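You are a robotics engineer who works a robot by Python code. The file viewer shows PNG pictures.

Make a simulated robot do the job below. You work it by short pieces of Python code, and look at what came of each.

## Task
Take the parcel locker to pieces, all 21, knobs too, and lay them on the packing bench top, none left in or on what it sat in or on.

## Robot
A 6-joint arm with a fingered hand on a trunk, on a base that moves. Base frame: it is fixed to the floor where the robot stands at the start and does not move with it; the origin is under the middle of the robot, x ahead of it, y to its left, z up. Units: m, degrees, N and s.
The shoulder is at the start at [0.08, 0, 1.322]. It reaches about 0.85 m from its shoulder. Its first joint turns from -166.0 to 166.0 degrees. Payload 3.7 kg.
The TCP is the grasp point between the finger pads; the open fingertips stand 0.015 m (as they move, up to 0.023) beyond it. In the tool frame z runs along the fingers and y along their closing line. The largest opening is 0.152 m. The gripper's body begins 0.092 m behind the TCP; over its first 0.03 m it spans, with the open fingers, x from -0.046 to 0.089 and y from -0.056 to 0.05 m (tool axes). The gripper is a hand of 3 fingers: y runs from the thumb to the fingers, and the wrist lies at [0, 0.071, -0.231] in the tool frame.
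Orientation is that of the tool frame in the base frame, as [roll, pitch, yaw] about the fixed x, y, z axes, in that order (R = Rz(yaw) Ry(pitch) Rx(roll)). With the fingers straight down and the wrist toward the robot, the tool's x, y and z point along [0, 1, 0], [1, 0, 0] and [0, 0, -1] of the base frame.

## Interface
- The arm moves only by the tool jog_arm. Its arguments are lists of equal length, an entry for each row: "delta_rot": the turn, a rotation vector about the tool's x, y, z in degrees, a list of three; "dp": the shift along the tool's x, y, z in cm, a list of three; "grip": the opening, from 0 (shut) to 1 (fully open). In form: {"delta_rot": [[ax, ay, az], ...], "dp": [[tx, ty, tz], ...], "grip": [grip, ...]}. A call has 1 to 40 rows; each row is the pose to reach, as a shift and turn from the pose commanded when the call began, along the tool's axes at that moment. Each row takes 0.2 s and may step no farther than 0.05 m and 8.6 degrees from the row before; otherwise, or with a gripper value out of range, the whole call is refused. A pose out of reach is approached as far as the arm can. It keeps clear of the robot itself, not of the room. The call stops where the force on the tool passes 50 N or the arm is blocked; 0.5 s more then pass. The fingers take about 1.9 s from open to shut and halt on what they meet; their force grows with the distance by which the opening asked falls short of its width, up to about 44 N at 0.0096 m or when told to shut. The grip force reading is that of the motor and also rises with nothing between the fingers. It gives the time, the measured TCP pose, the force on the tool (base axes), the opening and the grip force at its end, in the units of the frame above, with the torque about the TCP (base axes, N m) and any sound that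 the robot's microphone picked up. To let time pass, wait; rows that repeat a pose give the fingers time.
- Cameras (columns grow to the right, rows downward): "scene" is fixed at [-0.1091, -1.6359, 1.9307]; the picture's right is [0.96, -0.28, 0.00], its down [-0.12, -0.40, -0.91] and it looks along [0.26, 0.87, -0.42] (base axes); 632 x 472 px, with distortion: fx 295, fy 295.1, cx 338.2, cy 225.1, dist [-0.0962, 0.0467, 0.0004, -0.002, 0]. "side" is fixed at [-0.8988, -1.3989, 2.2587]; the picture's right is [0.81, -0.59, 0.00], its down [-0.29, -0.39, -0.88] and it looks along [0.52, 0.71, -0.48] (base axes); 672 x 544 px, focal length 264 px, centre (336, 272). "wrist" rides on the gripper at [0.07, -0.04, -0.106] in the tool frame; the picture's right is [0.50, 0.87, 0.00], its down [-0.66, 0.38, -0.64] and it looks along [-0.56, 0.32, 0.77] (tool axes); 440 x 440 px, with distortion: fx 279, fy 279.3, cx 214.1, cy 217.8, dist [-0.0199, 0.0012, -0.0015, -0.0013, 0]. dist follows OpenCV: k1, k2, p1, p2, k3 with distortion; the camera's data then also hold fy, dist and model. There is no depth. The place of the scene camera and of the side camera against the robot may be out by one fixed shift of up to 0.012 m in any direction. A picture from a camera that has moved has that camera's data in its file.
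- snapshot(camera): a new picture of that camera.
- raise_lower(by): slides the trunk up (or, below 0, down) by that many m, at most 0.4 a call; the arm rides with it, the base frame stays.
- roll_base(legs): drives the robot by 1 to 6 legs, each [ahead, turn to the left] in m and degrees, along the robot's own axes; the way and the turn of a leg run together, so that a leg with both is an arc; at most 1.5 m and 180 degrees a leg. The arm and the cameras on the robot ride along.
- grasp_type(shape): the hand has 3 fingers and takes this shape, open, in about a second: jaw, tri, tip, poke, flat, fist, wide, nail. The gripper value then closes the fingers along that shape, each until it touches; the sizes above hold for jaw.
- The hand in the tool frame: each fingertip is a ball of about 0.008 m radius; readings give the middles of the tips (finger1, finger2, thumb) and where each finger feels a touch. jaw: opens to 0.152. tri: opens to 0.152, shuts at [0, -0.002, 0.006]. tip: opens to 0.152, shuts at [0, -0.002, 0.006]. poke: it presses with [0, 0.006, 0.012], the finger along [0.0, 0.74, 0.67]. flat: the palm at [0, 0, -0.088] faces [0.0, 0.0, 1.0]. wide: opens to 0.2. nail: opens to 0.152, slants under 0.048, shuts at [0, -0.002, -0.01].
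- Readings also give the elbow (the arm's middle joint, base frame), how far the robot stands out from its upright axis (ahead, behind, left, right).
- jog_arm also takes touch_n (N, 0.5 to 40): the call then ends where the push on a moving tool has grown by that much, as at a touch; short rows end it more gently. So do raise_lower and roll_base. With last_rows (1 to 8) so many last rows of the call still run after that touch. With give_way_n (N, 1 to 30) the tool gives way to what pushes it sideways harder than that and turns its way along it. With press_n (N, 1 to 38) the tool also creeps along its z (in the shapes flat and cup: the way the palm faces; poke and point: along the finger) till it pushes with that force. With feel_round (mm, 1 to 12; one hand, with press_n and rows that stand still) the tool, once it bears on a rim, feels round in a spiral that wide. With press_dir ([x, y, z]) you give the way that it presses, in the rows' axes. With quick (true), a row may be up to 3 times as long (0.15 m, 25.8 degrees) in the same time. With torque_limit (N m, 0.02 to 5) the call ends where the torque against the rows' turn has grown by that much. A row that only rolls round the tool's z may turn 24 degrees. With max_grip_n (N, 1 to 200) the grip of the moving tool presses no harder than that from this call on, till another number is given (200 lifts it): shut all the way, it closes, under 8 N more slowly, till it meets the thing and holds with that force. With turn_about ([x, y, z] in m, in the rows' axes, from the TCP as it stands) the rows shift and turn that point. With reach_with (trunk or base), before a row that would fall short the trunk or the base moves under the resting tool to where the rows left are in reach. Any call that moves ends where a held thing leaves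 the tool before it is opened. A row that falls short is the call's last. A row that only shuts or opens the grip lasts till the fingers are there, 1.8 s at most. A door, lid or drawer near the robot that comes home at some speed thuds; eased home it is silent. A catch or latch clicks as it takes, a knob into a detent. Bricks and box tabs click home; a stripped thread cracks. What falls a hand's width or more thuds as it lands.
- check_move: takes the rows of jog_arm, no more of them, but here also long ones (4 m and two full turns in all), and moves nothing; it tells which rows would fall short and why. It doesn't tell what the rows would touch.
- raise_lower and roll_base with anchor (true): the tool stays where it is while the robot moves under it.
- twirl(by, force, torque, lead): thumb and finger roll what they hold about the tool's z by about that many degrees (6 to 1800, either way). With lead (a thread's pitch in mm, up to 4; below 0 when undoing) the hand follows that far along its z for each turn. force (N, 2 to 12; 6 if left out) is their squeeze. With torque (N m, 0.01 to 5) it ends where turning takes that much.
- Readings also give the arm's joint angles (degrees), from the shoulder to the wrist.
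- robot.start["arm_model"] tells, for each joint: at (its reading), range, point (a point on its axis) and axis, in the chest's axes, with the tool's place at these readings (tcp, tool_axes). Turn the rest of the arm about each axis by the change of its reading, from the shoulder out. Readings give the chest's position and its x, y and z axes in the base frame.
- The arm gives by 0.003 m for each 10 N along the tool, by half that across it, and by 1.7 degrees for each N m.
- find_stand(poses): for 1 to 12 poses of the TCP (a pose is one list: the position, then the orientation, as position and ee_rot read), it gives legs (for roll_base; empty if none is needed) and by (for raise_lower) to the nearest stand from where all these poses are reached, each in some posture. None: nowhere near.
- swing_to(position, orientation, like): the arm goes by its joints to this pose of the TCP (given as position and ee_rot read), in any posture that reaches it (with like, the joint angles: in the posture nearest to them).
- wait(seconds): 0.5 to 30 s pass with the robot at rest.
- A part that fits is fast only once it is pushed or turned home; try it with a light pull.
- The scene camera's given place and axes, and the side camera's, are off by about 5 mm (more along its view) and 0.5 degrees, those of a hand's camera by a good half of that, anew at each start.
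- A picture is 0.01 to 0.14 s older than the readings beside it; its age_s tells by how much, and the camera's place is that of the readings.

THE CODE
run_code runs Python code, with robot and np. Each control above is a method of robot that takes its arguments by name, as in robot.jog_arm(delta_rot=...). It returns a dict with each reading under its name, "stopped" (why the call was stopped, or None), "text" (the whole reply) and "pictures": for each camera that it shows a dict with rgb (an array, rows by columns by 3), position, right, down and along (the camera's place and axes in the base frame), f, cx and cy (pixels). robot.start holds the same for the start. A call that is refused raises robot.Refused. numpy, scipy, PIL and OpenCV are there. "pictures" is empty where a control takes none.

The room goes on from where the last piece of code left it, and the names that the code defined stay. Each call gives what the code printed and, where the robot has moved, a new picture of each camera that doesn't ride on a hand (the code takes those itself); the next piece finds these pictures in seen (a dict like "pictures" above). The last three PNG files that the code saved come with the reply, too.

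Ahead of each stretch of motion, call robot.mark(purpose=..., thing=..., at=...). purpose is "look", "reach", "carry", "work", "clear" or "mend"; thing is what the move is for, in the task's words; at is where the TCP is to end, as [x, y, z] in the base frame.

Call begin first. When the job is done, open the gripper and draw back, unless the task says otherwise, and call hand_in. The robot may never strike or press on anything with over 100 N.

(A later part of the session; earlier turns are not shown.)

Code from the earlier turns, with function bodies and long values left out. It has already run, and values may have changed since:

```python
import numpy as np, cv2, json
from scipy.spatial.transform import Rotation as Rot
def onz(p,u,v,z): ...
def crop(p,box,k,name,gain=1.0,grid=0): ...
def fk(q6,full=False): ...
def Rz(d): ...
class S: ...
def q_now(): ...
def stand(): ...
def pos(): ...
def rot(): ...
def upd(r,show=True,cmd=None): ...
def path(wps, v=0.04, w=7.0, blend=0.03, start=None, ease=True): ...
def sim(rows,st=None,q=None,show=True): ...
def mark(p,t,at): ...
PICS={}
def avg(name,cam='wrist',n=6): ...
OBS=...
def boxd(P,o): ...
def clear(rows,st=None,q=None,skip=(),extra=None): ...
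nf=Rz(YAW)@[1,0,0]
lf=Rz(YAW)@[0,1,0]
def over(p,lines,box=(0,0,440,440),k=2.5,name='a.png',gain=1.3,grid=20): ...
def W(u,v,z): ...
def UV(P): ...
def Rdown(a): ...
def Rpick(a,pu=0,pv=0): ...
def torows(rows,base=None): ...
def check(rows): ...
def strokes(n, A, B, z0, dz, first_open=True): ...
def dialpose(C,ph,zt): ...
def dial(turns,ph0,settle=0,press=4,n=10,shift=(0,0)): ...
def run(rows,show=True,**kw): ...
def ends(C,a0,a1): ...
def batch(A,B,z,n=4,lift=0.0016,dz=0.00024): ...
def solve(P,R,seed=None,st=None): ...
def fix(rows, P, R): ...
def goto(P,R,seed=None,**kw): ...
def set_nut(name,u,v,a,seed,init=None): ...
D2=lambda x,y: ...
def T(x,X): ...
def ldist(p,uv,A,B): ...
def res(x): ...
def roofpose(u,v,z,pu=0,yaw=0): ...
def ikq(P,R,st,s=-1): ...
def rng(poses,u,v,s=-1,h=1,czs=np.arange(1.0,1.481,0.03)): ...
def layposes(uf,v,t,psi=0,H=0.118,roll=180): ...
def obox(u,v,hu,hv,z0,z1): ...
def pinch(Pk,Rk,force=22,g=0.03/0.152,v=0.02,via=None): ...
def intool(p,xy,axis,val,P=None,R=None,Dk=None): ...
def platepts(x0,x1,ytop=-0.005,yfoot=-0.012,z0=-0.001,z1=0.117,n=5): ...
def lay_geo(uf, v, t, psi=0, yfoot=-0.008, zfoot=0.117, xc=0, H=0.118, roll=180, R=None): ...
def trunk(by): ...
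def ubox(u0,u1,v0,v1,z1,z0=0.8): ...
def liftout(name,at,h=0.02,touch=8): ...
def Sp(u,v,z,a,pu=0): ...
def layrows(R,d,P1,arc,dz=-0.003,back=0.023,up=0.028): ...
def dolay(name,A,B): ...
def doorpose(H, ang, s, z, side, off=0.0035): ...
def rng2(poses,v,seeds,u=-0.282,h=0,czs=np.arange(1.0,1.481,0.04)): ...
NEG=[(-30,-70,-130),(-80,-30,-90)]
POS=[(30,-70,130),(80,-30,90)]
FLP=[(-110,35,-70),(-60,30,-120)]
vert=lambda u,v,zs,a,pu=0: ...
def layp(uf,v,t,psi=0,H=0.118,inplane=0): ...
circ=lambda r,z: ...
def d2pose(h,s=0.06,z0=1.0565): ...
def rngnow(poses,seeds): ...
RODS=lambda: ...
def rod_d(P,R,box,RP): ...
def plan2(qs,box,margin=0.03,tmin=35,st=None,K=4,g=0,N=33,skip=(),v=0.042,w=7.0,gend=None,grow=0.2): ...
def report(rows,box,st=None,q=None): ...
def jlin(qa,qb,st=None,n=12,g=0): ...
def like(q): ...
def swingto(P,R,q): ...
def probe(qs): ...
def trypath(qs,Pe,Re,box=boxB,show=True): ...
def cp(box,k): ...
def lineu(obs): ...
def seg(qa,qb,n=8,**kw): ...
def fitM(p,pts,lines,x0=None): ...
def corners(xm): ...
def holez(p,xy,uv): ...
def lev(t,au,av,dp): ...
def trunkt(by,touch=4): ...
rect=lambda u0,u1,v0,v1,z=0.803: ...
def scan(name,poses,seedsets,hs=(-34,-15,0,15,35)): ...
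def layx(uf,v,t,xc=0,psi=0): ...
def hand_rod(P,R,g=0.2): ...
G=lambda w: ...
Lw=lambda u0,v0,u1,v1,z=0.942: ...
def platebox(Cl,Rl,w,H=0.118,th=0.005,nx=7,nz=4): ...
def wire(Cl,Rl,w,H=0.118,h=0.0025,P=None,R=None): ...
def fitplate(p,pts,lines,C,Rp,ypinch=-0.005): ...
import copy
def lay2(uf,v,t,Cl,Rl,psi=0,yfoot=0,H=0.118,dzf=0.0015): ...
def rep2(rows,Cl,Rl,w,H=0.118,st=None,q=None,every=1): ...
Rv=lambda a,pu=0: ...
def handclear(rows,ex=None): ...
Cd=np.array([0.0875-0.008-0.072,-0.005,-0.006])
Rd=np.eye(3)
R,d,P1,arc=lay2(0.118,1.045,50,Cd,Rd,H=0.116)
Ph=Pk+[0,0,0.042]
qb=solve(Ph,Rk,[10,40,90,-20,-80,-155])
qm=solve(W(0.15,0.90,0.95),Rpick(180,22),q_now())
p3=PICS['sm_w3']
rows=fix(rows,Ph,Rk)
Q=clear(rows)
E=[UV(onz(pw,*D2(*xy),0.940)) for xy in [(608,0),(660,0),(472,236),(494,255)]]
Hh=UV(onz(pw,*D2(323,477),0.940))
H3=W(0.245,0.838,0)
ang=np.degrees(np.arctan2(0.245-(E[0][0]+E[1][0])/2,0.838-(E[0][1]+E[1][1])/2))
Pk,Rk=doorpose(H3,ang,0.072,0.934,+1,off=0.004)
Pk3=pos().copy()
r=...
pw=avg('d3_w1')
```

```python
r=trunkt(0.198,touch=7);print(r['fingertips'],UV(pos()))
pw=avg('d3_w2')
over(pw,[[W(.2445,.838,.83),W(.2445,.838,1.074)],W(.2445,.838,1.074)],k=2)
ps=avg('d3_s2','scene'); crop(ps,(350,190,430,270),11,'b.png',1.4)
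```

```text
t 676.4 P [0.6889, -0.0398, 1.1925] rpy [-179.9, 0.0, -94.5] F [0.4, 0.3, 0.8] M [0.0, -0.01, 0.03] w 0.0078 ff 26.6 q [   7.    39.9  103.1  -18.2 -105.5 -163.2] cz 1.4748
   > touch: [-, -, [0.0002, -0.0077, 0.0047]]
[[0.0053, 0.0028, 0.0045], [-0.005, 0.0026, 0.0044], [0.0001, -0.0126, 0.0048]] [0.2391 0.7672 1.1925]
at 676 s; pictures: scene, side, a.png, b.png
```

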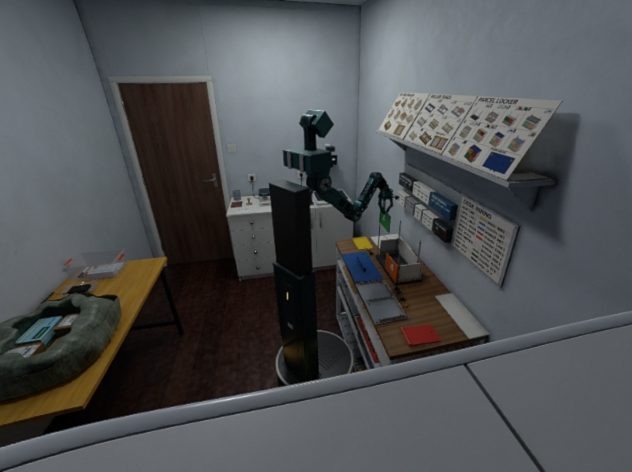

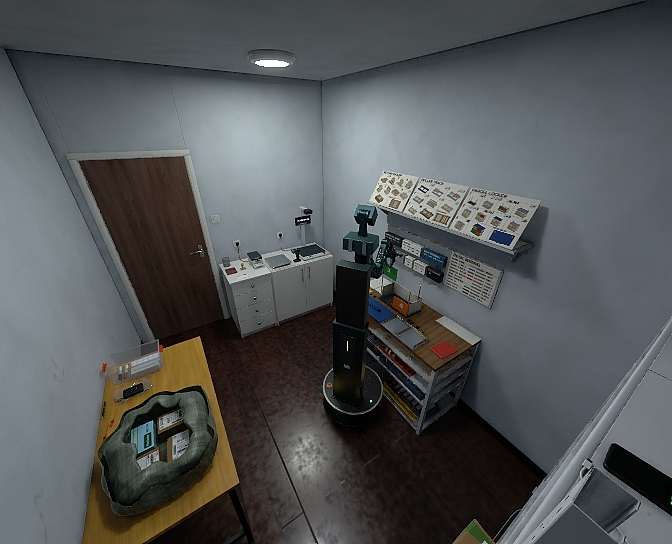

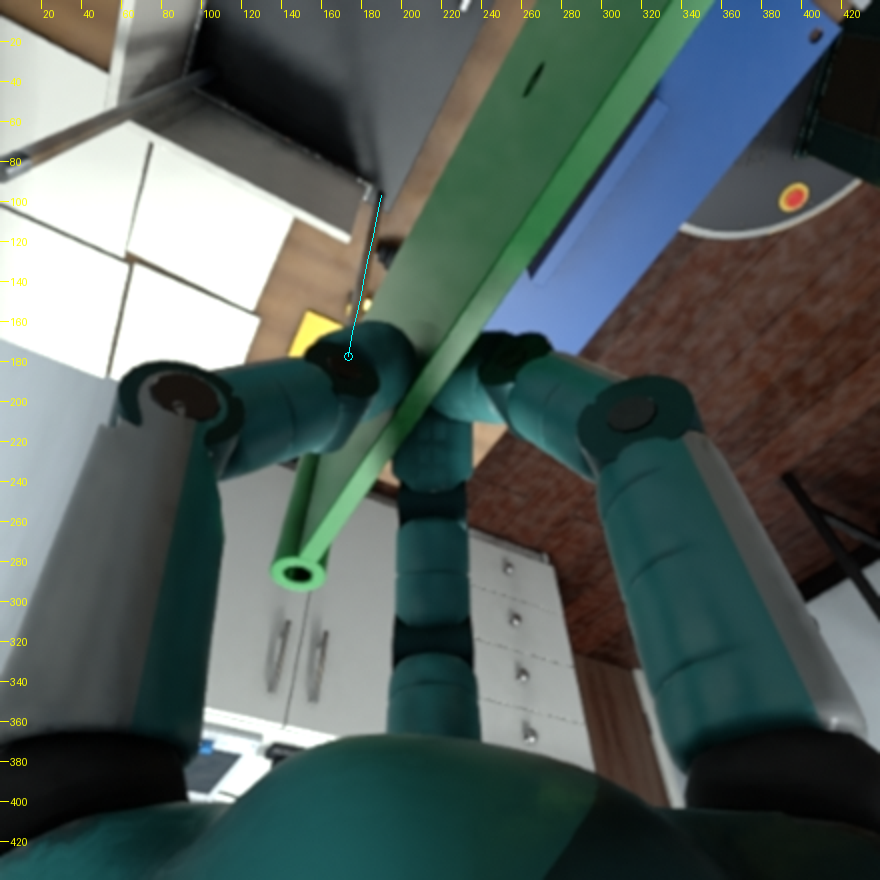

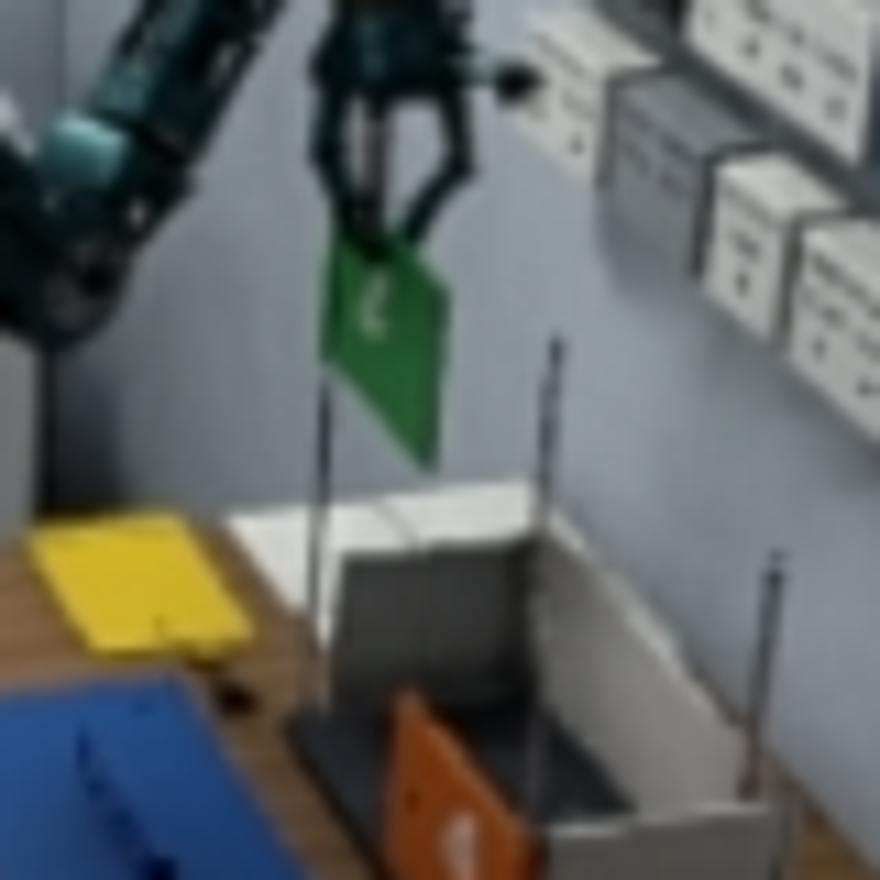

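```python
OBS.pop('d3',None)
Cd=np.array([0.0075,-0.005,-0.006]);Rd=np.eye(3)
R,d,P1,arc=lay2(0.117,1.047,52,Cd,Rd,H=0.116,yfoot=-0.004)
DZ=0.185
Ppre=P1-d*0.03+[0,0,0.02+DZ];print(UV(Ppre))
P0,R0=S.cmd
rows=path([(P0+[0,0,0.005]-nf*0.02+lf*0.005,R0,0),(W(0.13,0.89,1.17),Rpick(180,14),0),(Ppre,R,0)],v=0.036,w=7,blend=0.04)
Q=rep2(rows,Cd,Rd,0.175,0.116)
print(rngnow(vert(0.317,0.506,[0.937,0.98],90),NEG))
ok=check(rows);print(ok)
```

```text
[0.0152 1.0545 1.0909]
rows 12 maxerr 0.0001 maxstep [ 6.  3. 11.  6.  3.  9.] margin [112.  86.  33.  87.   7.   9.] end [ -52.   33.   69.  -77.  -88. -103.]
  clearance {'rodFL': (0.014, 52)}
[0.221 0.774 1.195] t90 a179 [   5   38  107  -19 -108 -163] plate 0.014 rodFL
[0.198 0.8   1.19 ] t87 a179 [  -1   35  111  -24 -107 -161] plate 0.028 rodFL
[0.177 0.827 1.184] t83 a179 [  -7   33  113  -29 -105 -158] plate 0.042 rodFL
[0.156 0.855 1.178] t80 a180 [ -13   31  114  -35 -103 -154] plate 0.057 rodFL
[0.136 0.883 1.17 ] t77 a180 [ -19   29  113  -40 -100 -150] plate 0.072 rodFL
[0.116 0.91  1.16 ] t73 a180 [ -26   27  111  -46  -97 -145] plate 0.085 rodFL
[0.097 0.937 1.148] t69 a180 [ -32   26  107  -52  -94 -139] plate 0.096 rodFL
[0.079 0.963 1.135] t65 a180 [ -37   26  102  -59  -91 -131] plate 0.111 rodFL
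[0.06  0.99  1.122] t61 a180 [ -42   27   94  -64  -89 -124] plate 0.131 rodFL
[0.041 1.017 1.109] t57 a180 [ -47   28   86  -70  -89 -116] plate 0.154 rodFL
[0.023 1.044 1.096] t54 a180 [ -51   31   74  -75  -88 -107] plate 0.180 rodFL
[0.015 1.054 1.091] t52 a180 [ -52   33   69  -77  -88 -103] plate 0.190 rodFL
1.30-1.44 m13 top q[34, 47, 47, -40, -93, -92]
True
at 676 s; pictures: scene, side
```

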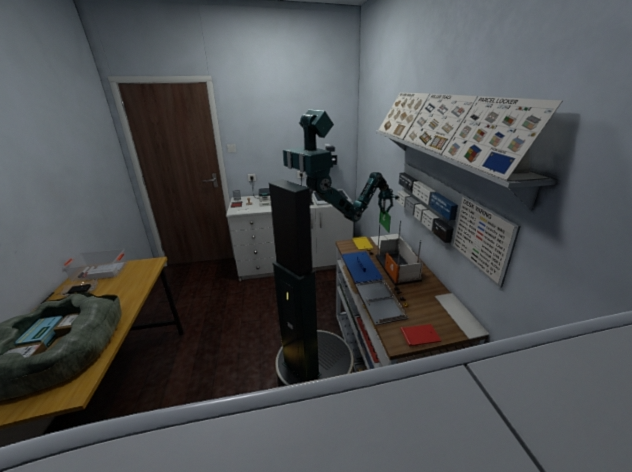

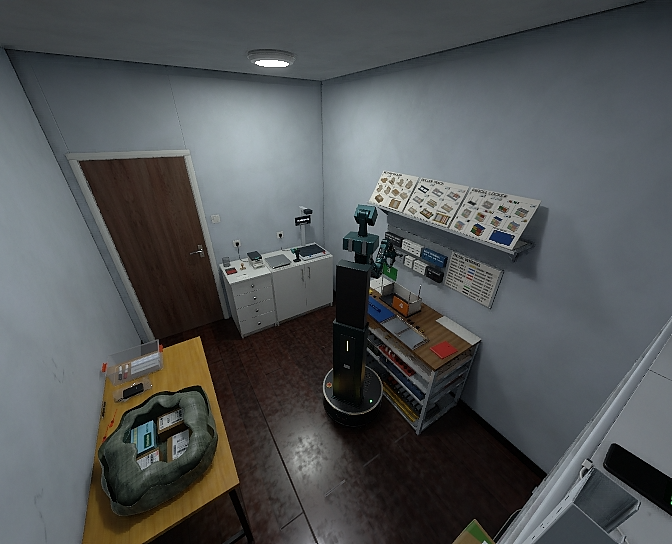

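```python
DZ=0.17
Ppre=P1-d*0.03+[0,0,0.02+DZ]
st2=stand()[:3]+(stand()[3]-DZ,)
rows=path([(P0+[0,0,0.005]-nf*0.02+lf*0.005,R0,0),(W(0.13,0.89,1.165),Rpick(180,14),0),(Ppre,R,0)],v=0.036,w=7,blend=0.04)
Q=clear(rows,extra=platebox(Cd,Rd,0.175,0.116,nx=25))
c_=S.cmd;S.cmd=(Ppre-[0,0,DZ],R);A,B=layrows(R,d,P1,arc,dz=0);S.cmd=c_
Q2,e=sim(A+B,st2,Q[-1]);print(Q2[:,2].min())
if e<1e-3 and Q2[:,2].min()>26 and check(rows):
    mark('carry','door 3',arc(1))
    r=run(rows)
    if not r['stopped']:r=trunk(-DZ)
    pw=avg('d3_w3')
    over(pw,wire(Cd,Rd,0.175,0.116,0.003)+[rect(.143,.26,.972,1.15,0.807),rect(.018,.134,.96,1.135,0.80),[W(0.005,.9,.8),W(0.005,1.148,.8),W(0.5,1.148,.8)]],k=2,gain=1.1)
```

```text
rows 12 maxerr 0.0001 maxstep [ 6.  3. 12.  6.  3.  9.] margin [112.  86.  33.  87.   7.   9.] end [ -52.   33.   66.  -77.  -88. -100.]
  clearance {'rodFL': (0.014, 32)}
rows 14 maxerr 0.0002 maxstep [2. 1. 6. 0. 2. 5.] margin [107.  88.  40.  85.  25.  73.] end [-57.  34.  53. -78. -90. -87.]
41.85676170148315
t 679.3 P [0.4808, 0.2588, 1.0784] rpy [-141.9, 0.2, -93.4] F [0.8, 0.6, -0.1] M [0.03, 0.02, -0.03] w 0.0078 ff 25.7 q [-52.3  32.8  66.8 -77.6 -88.1 -99.9] cz 1.4748
   > touch: [-, -, [0.0004, -0.0084, 0.005]]
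   > joints allow a turn about the tool's z of: [50.0, -60.0]
t 681.9 P [0.4811, 0.2592, 0.9084] rpy [-142.1, 0.4, -93.3] F [0.3, 0.3, -1.3] M [0.05, 0.01, 0.0] w 0.0078 ff 25.9 q [-52.3  32.7  66.2 -77.4 -87.8 -99.2] cz 1.3107
   > touch: [-, -, [-0.0002, -0.0085, 0.0048]]
at 682 s; pictures: scene, side, a.png
```

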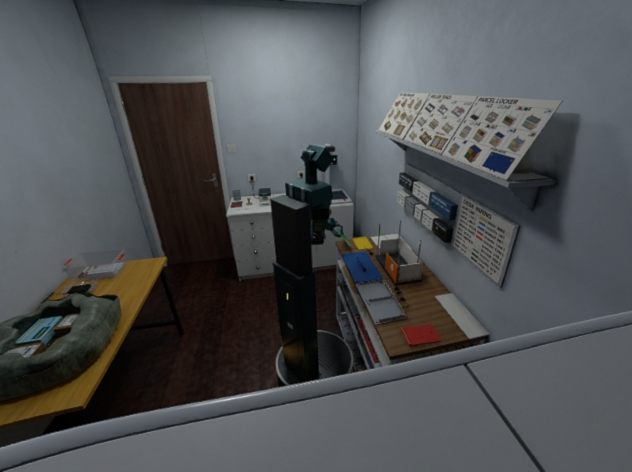

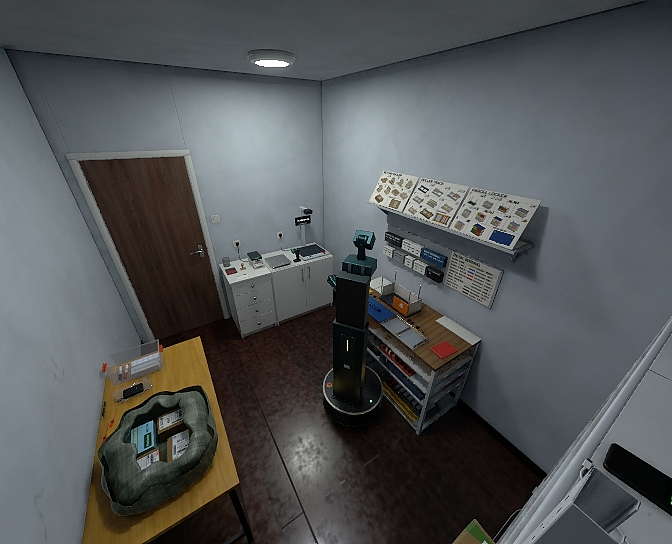

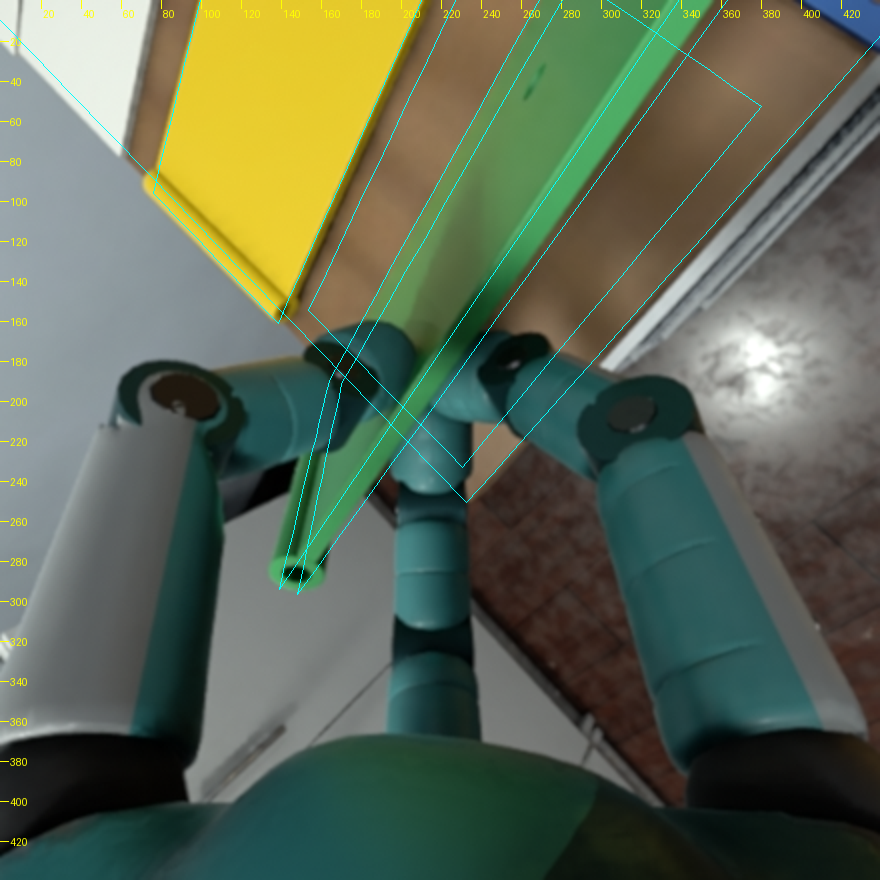

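```python
def trunk(by,touch=None):
    P,R=S.cmd;z0=pos()[2];r=robot.raise_lower(by=float(by),**({'touch_n':touch} if touch else {}))
    dz=r['position'][2]-z0
    return upd(r,cmd=(P+[0,0,by if abs(dz-by)<0.003 else dz],R))
S.cmd=(Ppre-[0,0,DZ],R);print((S.cmd[0]-pos()).round(4))
R,d,P1,arc=lay2(0.116,1.047,52,Cd,Rd,H=0.116,yfoot=-0.005)
A,B=layrows(R,d,P1,arc,dz=(S.cmd[0]-pos())[2]+0.003,back=0.023)
r=dolay('door 3',A,B)
pw=avg('d3_w4')
over(pw,[rect(.143,.26,.972,1.15,0.807),rect(.018,.134,.96,1.135,0.807),[W(0.005,.9,.8),W(0.005,1.148,.8),W(0.5,1.148,.8)]],k=2,gain=1.1)
```

```text
[ 0.0008  0.0007 -0.0025]
rows 14 maxerr 0.0002 maxstep [2. 1. 7. 0. 2. 5.] margin [107.  87.  37.  85.  25.  74.] end [-57.  34.  51. -78. -90. -85.]
  clearance {'bench': (0.004, 0), 'roof': (0.082, 1), 'door1': (0.106, 6)}
t 684.8 P [0.4765, 0.2607, 0.8273] rpy [-142.0, 0.0, -93.4] F [-0.3, 0.0, 0.2] M [-0.01, 0.0, 0.01] w 0.0259 ff 0.2 q [-52.9  36.5  40.7 -79.1 -84.  -78.2] cz 1.3107
   > joints allow a turn about the tool's z of: [20.0, -70.0]
t 686.3 P [0.4394, 0.2606, 0.8533] rpy [-142.1, -0.1, -93.3] F [0.0, -0.4, 0.3] M [0.01, 0.02, 0.01] w 0.0256 ff 0.0 q [-57.4  33.7  52.2 -77.9 -90.1 -86. ] cz 1.3107
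   > joints allow a turn about the tool's z of: [40.0, -70.0]
at 686 s; pictures: scene, side, a.png
```

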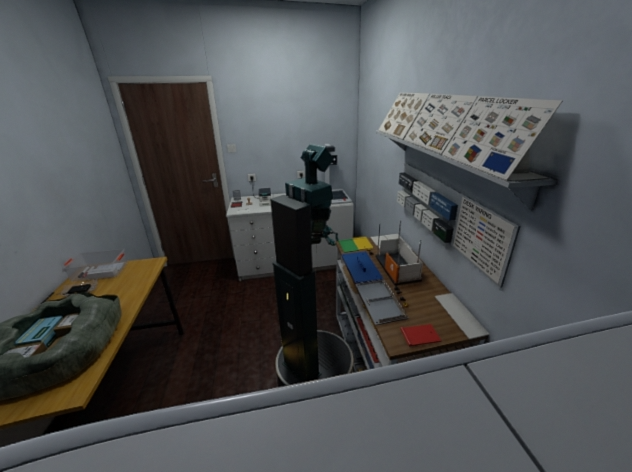

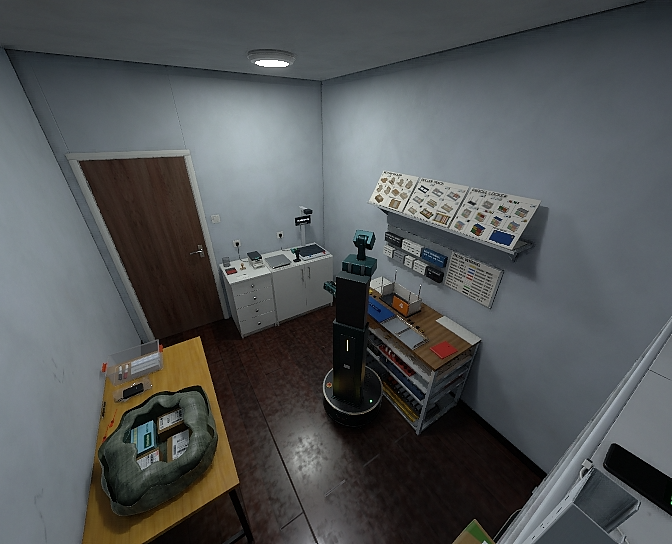

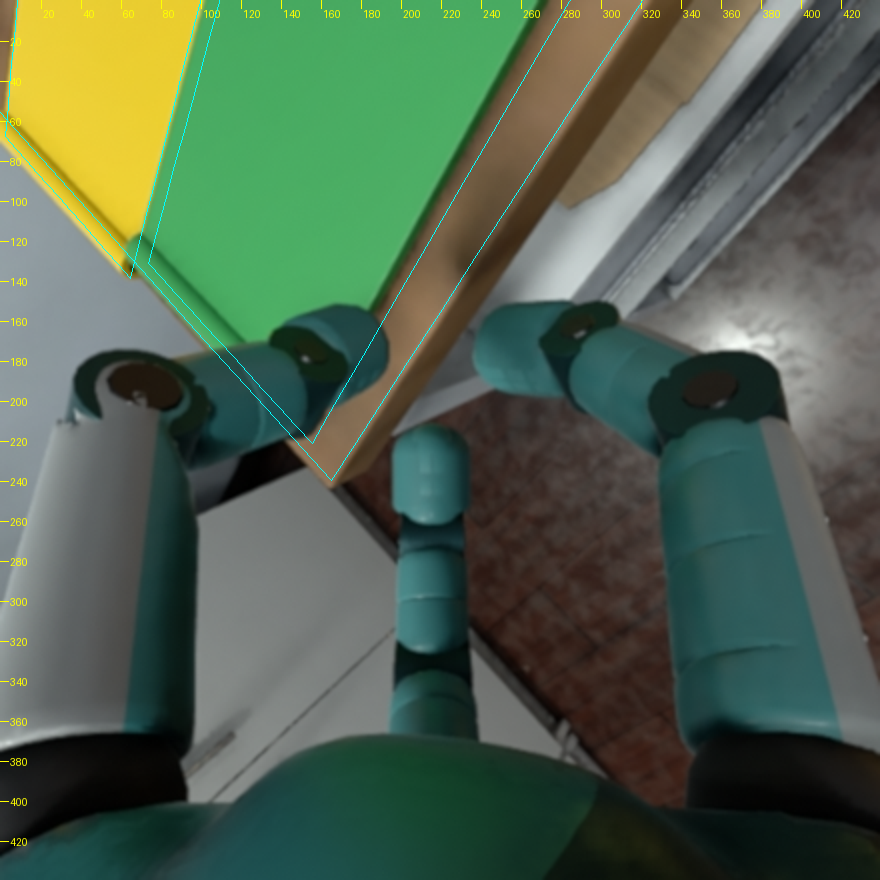

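```python
crop(pw,(0,0,300,200),3.5,'a.png',1.1,grid=20)
# sleeve-side height: plate top from 0.806 at the free edge to 0.811 at the sleeve
for name,pts_ in (('near top',[(536,0),(368,310)]),('far',[(200,0),(142,228)]),('yellow far',[(14,0),(8,100)])):
    print(name,[np.round(UV(onz(pw,*D2(*xy),z)),4) for xy,z in zip(pts_,(0.8075,0.810))])
```

```text
near top [array([0.026 , 0.9745, 0.8075]), array([0.0234, 1.0708, 0.81  ])]
far [array([0.1427, 1.0301, 0.8075]), array([0.1398, 1.1206, 0.81  ])]
yellow far [array([0.2619, 1.0858, 0.8075]), array([0.2543, 1.1282, 0.81  ])]
at 686 s; pictures: a.png
```

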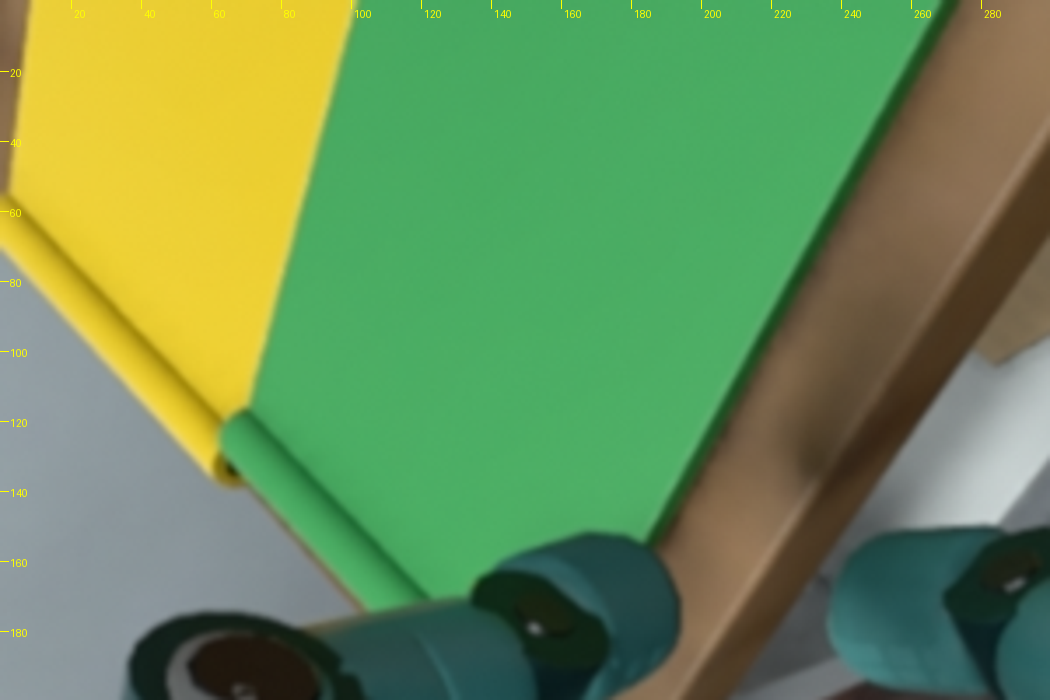

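```python
OBS['door3']=ubox(.025,.142,.96,1.135,0.812)
for pv in(-25,-20,-15,-10,10,15,20,25):
    ps_=[(W(0.4045,0.671,z),Rpick(180,0,pv)) for z in(0.936,0.98)]
    print('B pv',pv,'POS',rngnow(ps_,POS),'| NEG',rngnow(ps_,NEG))
for pv in(-15,-10,0,10,15):
    ps_=[(W(0.24,0.575,z),Rpick(180,0,pv)) for z in(0.934,0.98)]
    print('d4 pv',pv,'POS',rngnow(ps_,POS),'| NEG',rngnow(ps_,NEG))
print('r1in',rngnow(layx(0.525,0.412,50,-0.014),POS))
print('r2in',rngnow(layx(0.405,0.415,57,0.014),POS))
print('B',rngnow(layx(0.405,0.165,50,0),POS))
print('d4',rngnow(layx(0.09,0.095,52,0),POS))
print('Sl',rngnow(vert(0.317,0.835,[0.937,0.98],270),POS))
```

```text
B pv -25 POS - | NEG 1.26-1.30 m3 top q[14, 63, 37, -34, -68, -166]
B pv -20 POS - | NEG 1.28-1.32 m4 top q[16, 61, 40, -29, -67, -167]
B pv -15 POS - | NEG 1.30-1.34 m5 top q[18, 58, 42, -24, -65, -167]
B pv -10 POS - | NEG 1.30-1.36 m5 top q[20, 56, 43, -19, -62, -167]
B pv 10 POS - | NEG 1.00-1.24 m3 top q[28, 60, 62, 4, -81, -170]
B pv 15 POS - | NEG 1.00-1.24 m5 top q[30, 59, 62, 9, -80, -169]
B pv 20 POS - | NEG 1.00-1.24 m7 top q[32, 59, 62, 14, -79, -168]
B pv 25 POS - | NEG 1.00-1.24 m9 top q[34, 58, 62, 20, -78, -168]
d4 pv -15 POS - | NEG -
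d4 pv -10 POS - | NEG -
d4 pv 0 POS - | NEG -
d4 pv 10 POS - | NEG -
d4 pv 15 POS - | NEG -
r1in 1.00-1.32 m26 top q[56, 36, 38, 104, -23, 71]
r2in 1.08-1.46 m29 top q[58, 25, 28, 127, -29, 42]
B 1.00-1.26 m24 top q[86, 46, 31, 88, -52, 81]
d4 1.00-1.32 m23 top q[123, 40, 31, 79, -86, 71]
Sl 1.00-1.36 m16 top q[14, 56, 44, 37, -86, 111]
at 686 s; pictures: none, as the robot has not moved
```

```python
for pv in(0,-8,-12,-16,-20):
    Rk=Rpick(180,0,pv);Rl=Rk.T@Rdown(180);Cl=Rl@np.array([0,-0.005,-0.006])
    print('pv',pv,'pick',rngnow([(W(0.4045,0.671,z),Rk) for z in(0.936,0.96)],NEG))
    for t in(50,55):
        R,d,P1,arc=lay2(0.402,0.165,t,Cl,Rl)
        print('    t',t,rngnow([(P1-d*0.03+[0,0,0.02],R),(P1,R),(arc(1),R),(arc(1)-d*0.037+[0,0,0.028],R)],FLP))
```

```text
pv 0 pick 1.30-1.38 m4 top q[24, 54, 40, -8, -55, -168]
    t 50 -
    t 55 -
pv -8 pick 1.28-1.36 m6 top q[21, 56, 40, -17, -58, -166]
    t 50 1.24-1.30 m6 top q[88, 32, 56, -101, 48, -91]
    t 55 1.26-1.30 m7 top q[86, 33, 58, -110, 48, -83]
pv -12 pick 1.28-1.36 m6 top q[19, 57, 36, -22, -57, -164]
    t 50 1.20-1.30 m10 top q[86, 29, 60, -102, 44, -91]
    t 55 1.24-1.32 m10 top q[85, 31, 56, -108, 43, -89]
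pv -16 pick 1.28-1.34 m6 top q[18, 59, 36, -26, -61, -164]
    t 50 1.18-1.32 m14 top q[85, 27, 58, -98, 39, -99]
    t 55 1.22-1.32 m13 top q[84, 28, 60, -109, 39, -89]
pv -20 pick 1.26-1.32 m5 top q[16, 60, 36, -30, -63, -164]
    t 50 1.16-1.32 m17 top q[83, 25, 60, -98, 34, -101]
    t 55 1.20-1.34 m15 top q[82, 27, 56, -104, 33, -99]
at 686 s; pictures: none, as the robot has not moved
```

```python
Rk=Rpick(180,0,-12);Pk=W(0.4045,0.671,0.936)
Rh=Rpick(180,8,-12);Ph=W(0.399,0.675,0.975)
qb=solve(Ph,Rh,[20,55,45,-22,-60,-164]);print(qb.round(),solve(Pk,Rk,qb).round())
qm=solve(W(0.13,0.76,0.98),Rpick(180,25,-8),q_now())
rows,QQ=plan2([q_now(),qm,qb],None,margin=0.04,g=0.2,gend=G(0.03),tmin=45,K=3,grow=0.2,v=0.04)
rows=fix(rows,Ph,Rh)
Q=clear(rows)
for (P,R_,g),q in zip(rows,Q[1:]):print(np.round(UV(P),3),'t%.0f'%np.degrees(np.arcsin(-R_[2,2])),q.round())
print(check(rows))
```

```text
[  18.   49.   64.  -22.  -69. -168.] [  19.   57.   42.  -21.  -63. -166.]
rows 17 maxerr 0.0001 maxstep [ 6.  7. 14.  5.  5.  7.] margin [109.  75.  36.  87.  23.   4.] end [  18.   49.   64.  -22.  -69. -168.]
  clearance {'bench': (0.04, 3), 'wall': (0.106, 7), 'boxes': (0.04, 10), 'roof': (0.055, 0), 'rsign': (0.05, 0), 'rodRL': (0.062, 9), 'rodRR': (0.087, 10), 'rodFL': (0.039, 9), 'base': (0.102, 6), 'B': (0.018, 3), 'Sl': (0.061, 3), 'd4': (0.04, 0), 'door1': (0.085, 3), 'nutL': (0.102, 3), 'knL': (0.085, 3), 'door3': (0.038, 3)}
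[-0.01   1.041  0.859] t53 [-55.  32.  57. -77. -90. -89.]
[0.016 1.016 0.869] t56 [-51.  30.  65. -74. -91. -96.]
[0.041 0.988 0.877] t58 [ -46.   27.   74.  -72.  -92. -102.]
[0.065 0.96  0.884] t60 [ -42.   24.   81.  -70.  -91. -108.]
[0.089 0.931 0.89 ] t62 [ -37.   22.   88.  -67.  -90. -113.]
[0.111 0.901 0.896] t63 [ -32.   19.   94.  -64.  -89. -118.]
[0.133 0.871 0.905] t65 [ -26.   18.   99.  -61.  -88. -122.]
[0.153 0.841 0.915] t66 [ -21.   17.  104.  -57.  -87. -127.]
[0.174 0.812 0.928] t67 [ -15.   16.  108.  -53.  -86. -132.]
[0.195 0.784 0.942] t68 [  -9.   17.  111.  -49.  -86. -137.]
[0.219 0.759 0.957] t69 [  -4.   20.  111.  -44.  -86. -142.]
[0.248 0.738 0.97 ] t70 [   2.   24.  109.  -40.  -85. -148.]
[0.281 0.722 0.979] t71 [   6.   28.  104.  -35.  -83. -153.]
[0.316 0.708 0.983] t73 [  10.   34.   95.  -31.  -81. -158.]
[0.351 0.696 0.982] t74 [  13.   40.   84.  -28.  -77. -162.]
[0.386 0.682 0.977] t75 [  16.   46.   71.  -24.  -72. -167.]
[0.399 0.675 0.975] t76 [  18.   49.   64.  -22.  -69. -168.]
True
at 686 s; pictures: scene, side
```

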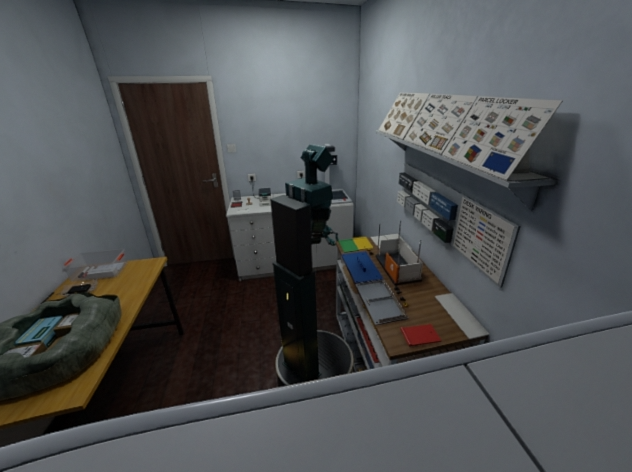

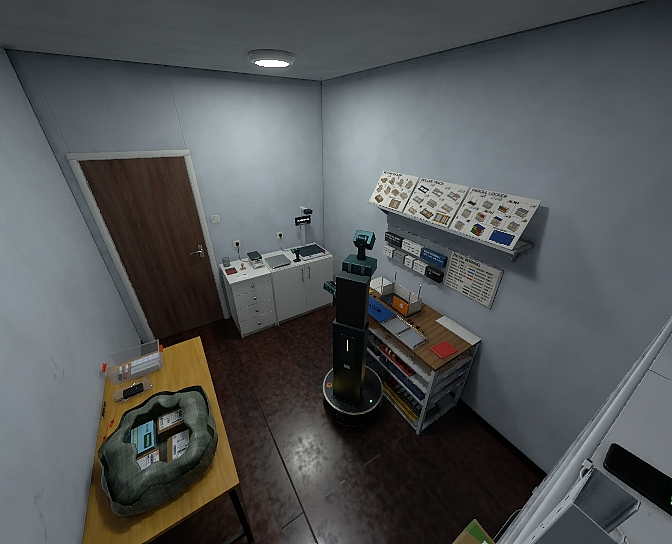

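```python
def armclear(Q,st=None):
    st=st or stand();res={}
    for q in Q:
        pts=fk(q,True)[2]@Rz(st[2]).T+[st[0],st[1],st[3]]
        X=np.vstack([np.linspace(pts[1],pts[2],6),np.linspace(pts[2],pts[4],12)]);rad=np.r_[[0.06]*6,[0.048]*12]
        for k,o in OBS.items():
            dd=boxd(X,o)-rad;i=int(dd.argmin())
            if dd[i]<res.get(k,(9,))[0]:res[k]=(round(float(dd[i]),3),i)
    print('  arm',{k:v for k,v in res.items() if v[0]<0.08});return min(v[0] for v in res.values())
if armclear(Q)>0.03:
    mark('reach','lower back wall',Pk)
    r=run(rows)
    pw=avg('b_w0')
    over(pw,[Lw(.4075,.50,.4075,.841),Lw(.259,.8387,.403,.8387),[W(.388,.82,.83),W(.388,.82,1.089)],W(.4075,.671,.942)],k=2,gain=1.1)
    print(S.cmd[0]-pos())
```

```text
arm {}
t 690.1 P [0.8411, -0.1436, 0.978] rpy [-171.8, -11.8, -95.1] F [-0.8, 0.0, 0.8] M [0.0, 0.0, 0.01] w 0.0289 ff 0.1 q [  17.9   49.2   65.5  -22.   -70.4 -169. ] cz 1.3107
   > joints allow a turn about the tool's z of: [60.0, 0.0]
[ 0.0021  0.0025 -0.003 ]
at 690 s; pictures: scene, side, a.png
```

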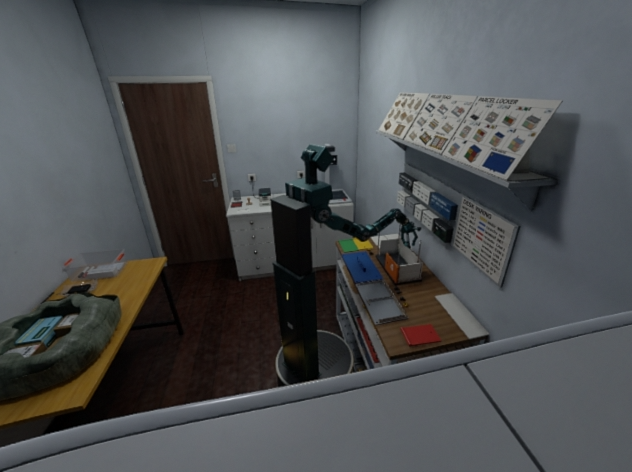

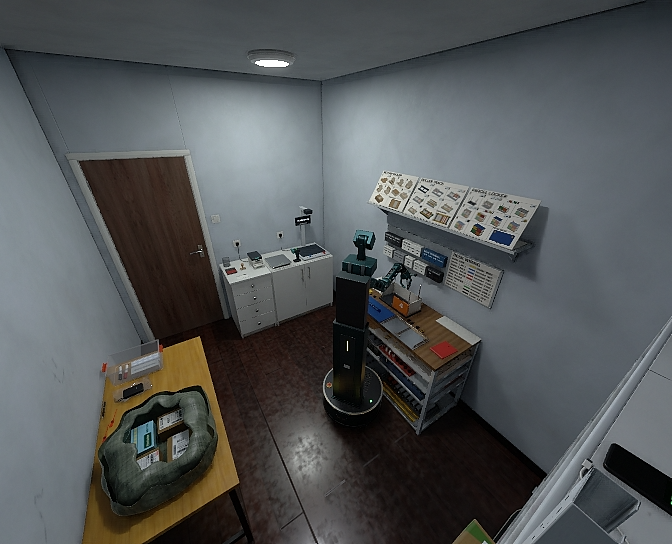

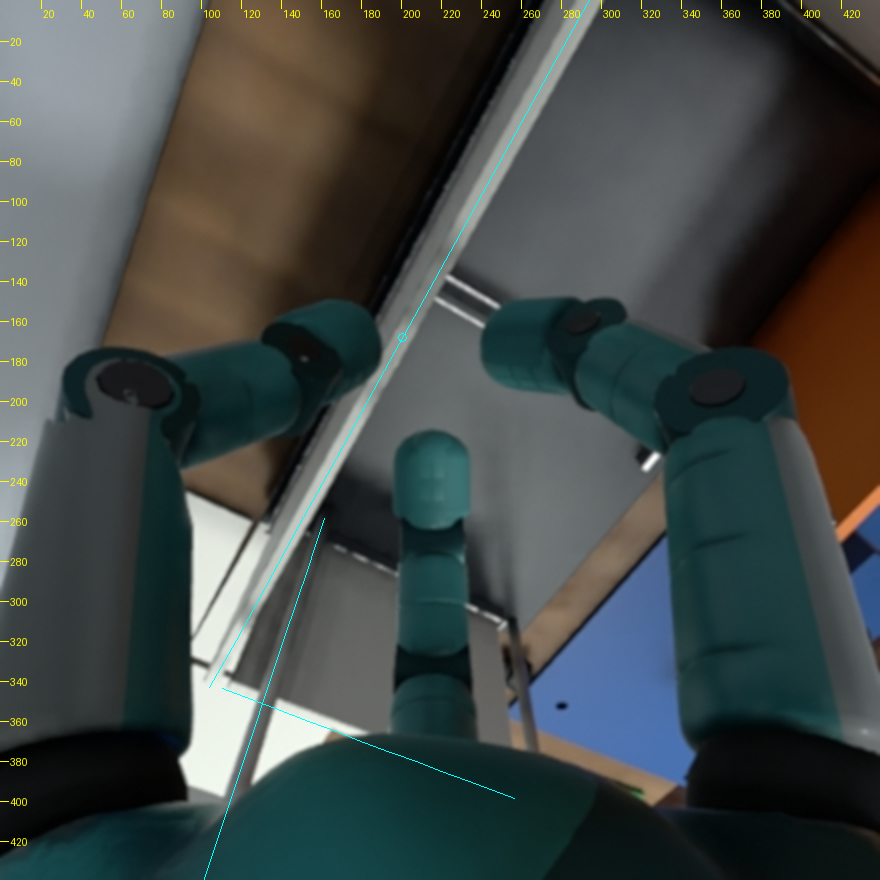

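```python
print(np.degrees(Rot.from_matrix(rot().T@S.cmd[1]).as_rotvec()).round(2))
S.cmd=(pos(),S.cmd[1])
Pk=W(0.4040,0.6705,0.936)
r=pinch(Pk,Rk,force=36,via=[(W(0.403,0.672,0.956),Rpick(180,2,-12),G(0.03))])
PkB=pos().copy();RkB=rot().copy();print(UV(PkB))
if r and not r['stopped'] and r['finger_force']>20:
    r=liftout('lower back wall',W(0.295,0.165,0.823),h=0.022)
pw=avg('b_w1');crop(pw,(0,0,440,440),2,'a.png',1.2,grid=20)
```

```text
[-0.    0.07 -0.11]
rows 7 maxerr 0.0001 maxstep [0. 3. 9. 1. 3. 1.] margin [145.  67.  40. 143.  46.   3.] end [  19.   57.   42.  -21.  -63. -167.]
t 693.4 P [0.8499, -0.1454, 0.9345] rpy [-179.9, -11.9, -93.3] F [-1.1, -1.5, 0.3] M [-0.01, 0.1, 0.02] w 0.0069 ff 36.3 q [  19.    57.8   40.6  -20.8  -62.2 -166. ] cz 1.3107
   > mean force: [-0.17, -0.36, 0.2]
   > touch: [-, -, [0.0006, -0.009, 0.0053]]
   > joints allow a turn about the tool's z of: [20.0, 0.0]
   tips [[0.0053, 0.0033, 0.0044], [-0.0045, 0.003, 0.0022], [-0.0003, -0.0133, 0.0057]]
[0.4059 0.6711 0.9345]
t 694.9 P [0.8503, -0.1435, 0.9565] rpy [-179.8, -11.9, -93.3] F [-0.1, -0.4, -1.9] M [0.02, 0.03, 0.06] w 0.0069 ff 35.9 q [  19.    58.2   44.6  -20.1  -66.2 -167.7] cz 1.3107
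   > touch: [-, -, [-0.0004, -0.0085, 0.0053]]
   > joints allow a turn about the tool's z of: [30.0, 0.0]
   tips [[0.0053, 0.0033, 0.0044], [-0.0045, 0.003, 0.0022], [-0.0003, -0.0133, 0.0057]]
at 695 s; pictures: scene, side, a.png
```

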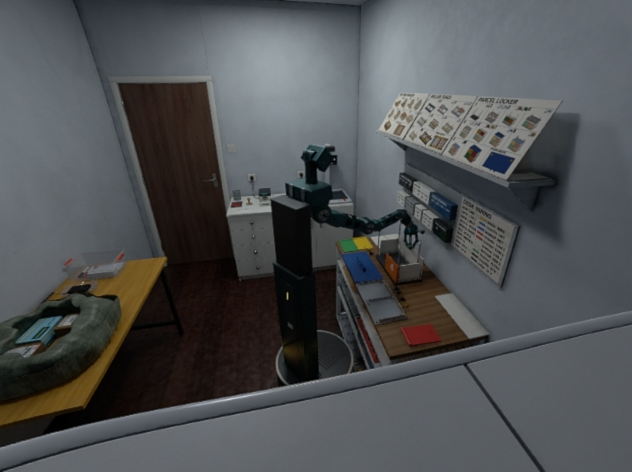

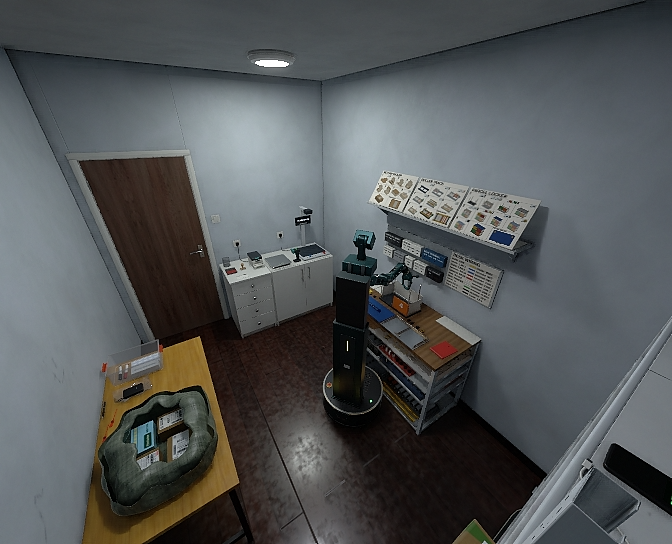

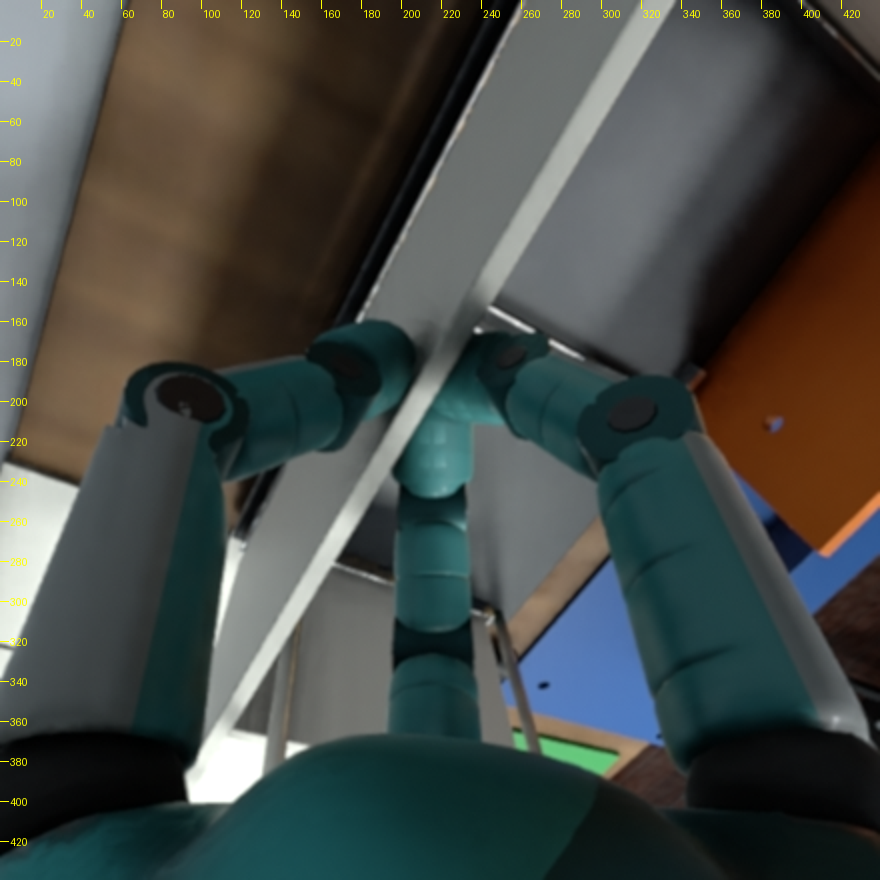

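```python
OBS.pop('B',None)
RlB=RkB.T@Rdown(180);ClB=RkB.T@(W(0.4075,0.6705,0.942)-PkB);ClB[1]=-0.005;print(ClB)
P0,R0=S.cmd
handclear([(pos()+[0,0,z],R0,0) for z in np.linspace(0,0.155,8)],platebox(ClB,RlB,0.341,nx=35))
r=trunk(0.155);print(r['fingertips'],UV(pos()),S.cmd[0]-pos())
pw=avg('b_w2');over(pw,wire(ClB,RlB,0.341),k=2,gain=1.1)
ps=avg('b_s2','scene');ps2=copy.deepcopy(ps);ps2['cx']=ps['cx']-2.6;ps2['cy']=ps['cy']-3.0
over(ps2,[wire(ClB,RlB,0.341)[0]],box=(370,200,450,290),k=10,gain=1.6,grid=10,name='b.png')
```

```text
[ 0.0021 -0.005  -0.0072]
  hand {'bench': (0.046, 16), 'boxes': (0.015, 10), 'rodRL': (0.017, 36), 'rodRR': (0.016, 276), 'base': (0.022, 16), 'Sl': (0.006, 20), 'Sr': (0.005, 292)}
t 697.2 P [0.85, -0.1452, 1.112] rpy [-179.9, -11.9, -93.3] F [-0.4, 0.0, -1.7] M [0.02, 0.02, -0.01] w 0.0069 ff 35.5 q [  19.    58.1   44.9  -20.   -66.5 -167.8] cz 1.4641
   > touch: [-, -, [-0.0005, -0.0086, 0.0059]]
[[0.0053, 0.0033, 0.0044], [-0.0045, 0.003, 0.0022], [-0.0003, -0.0133, 0.0057]] [0.406  0.6713 1.112 ] [-0.0021 -0.0007  0.001 ]
at 697 s; pictures: scene, side, a.png, b.png
```

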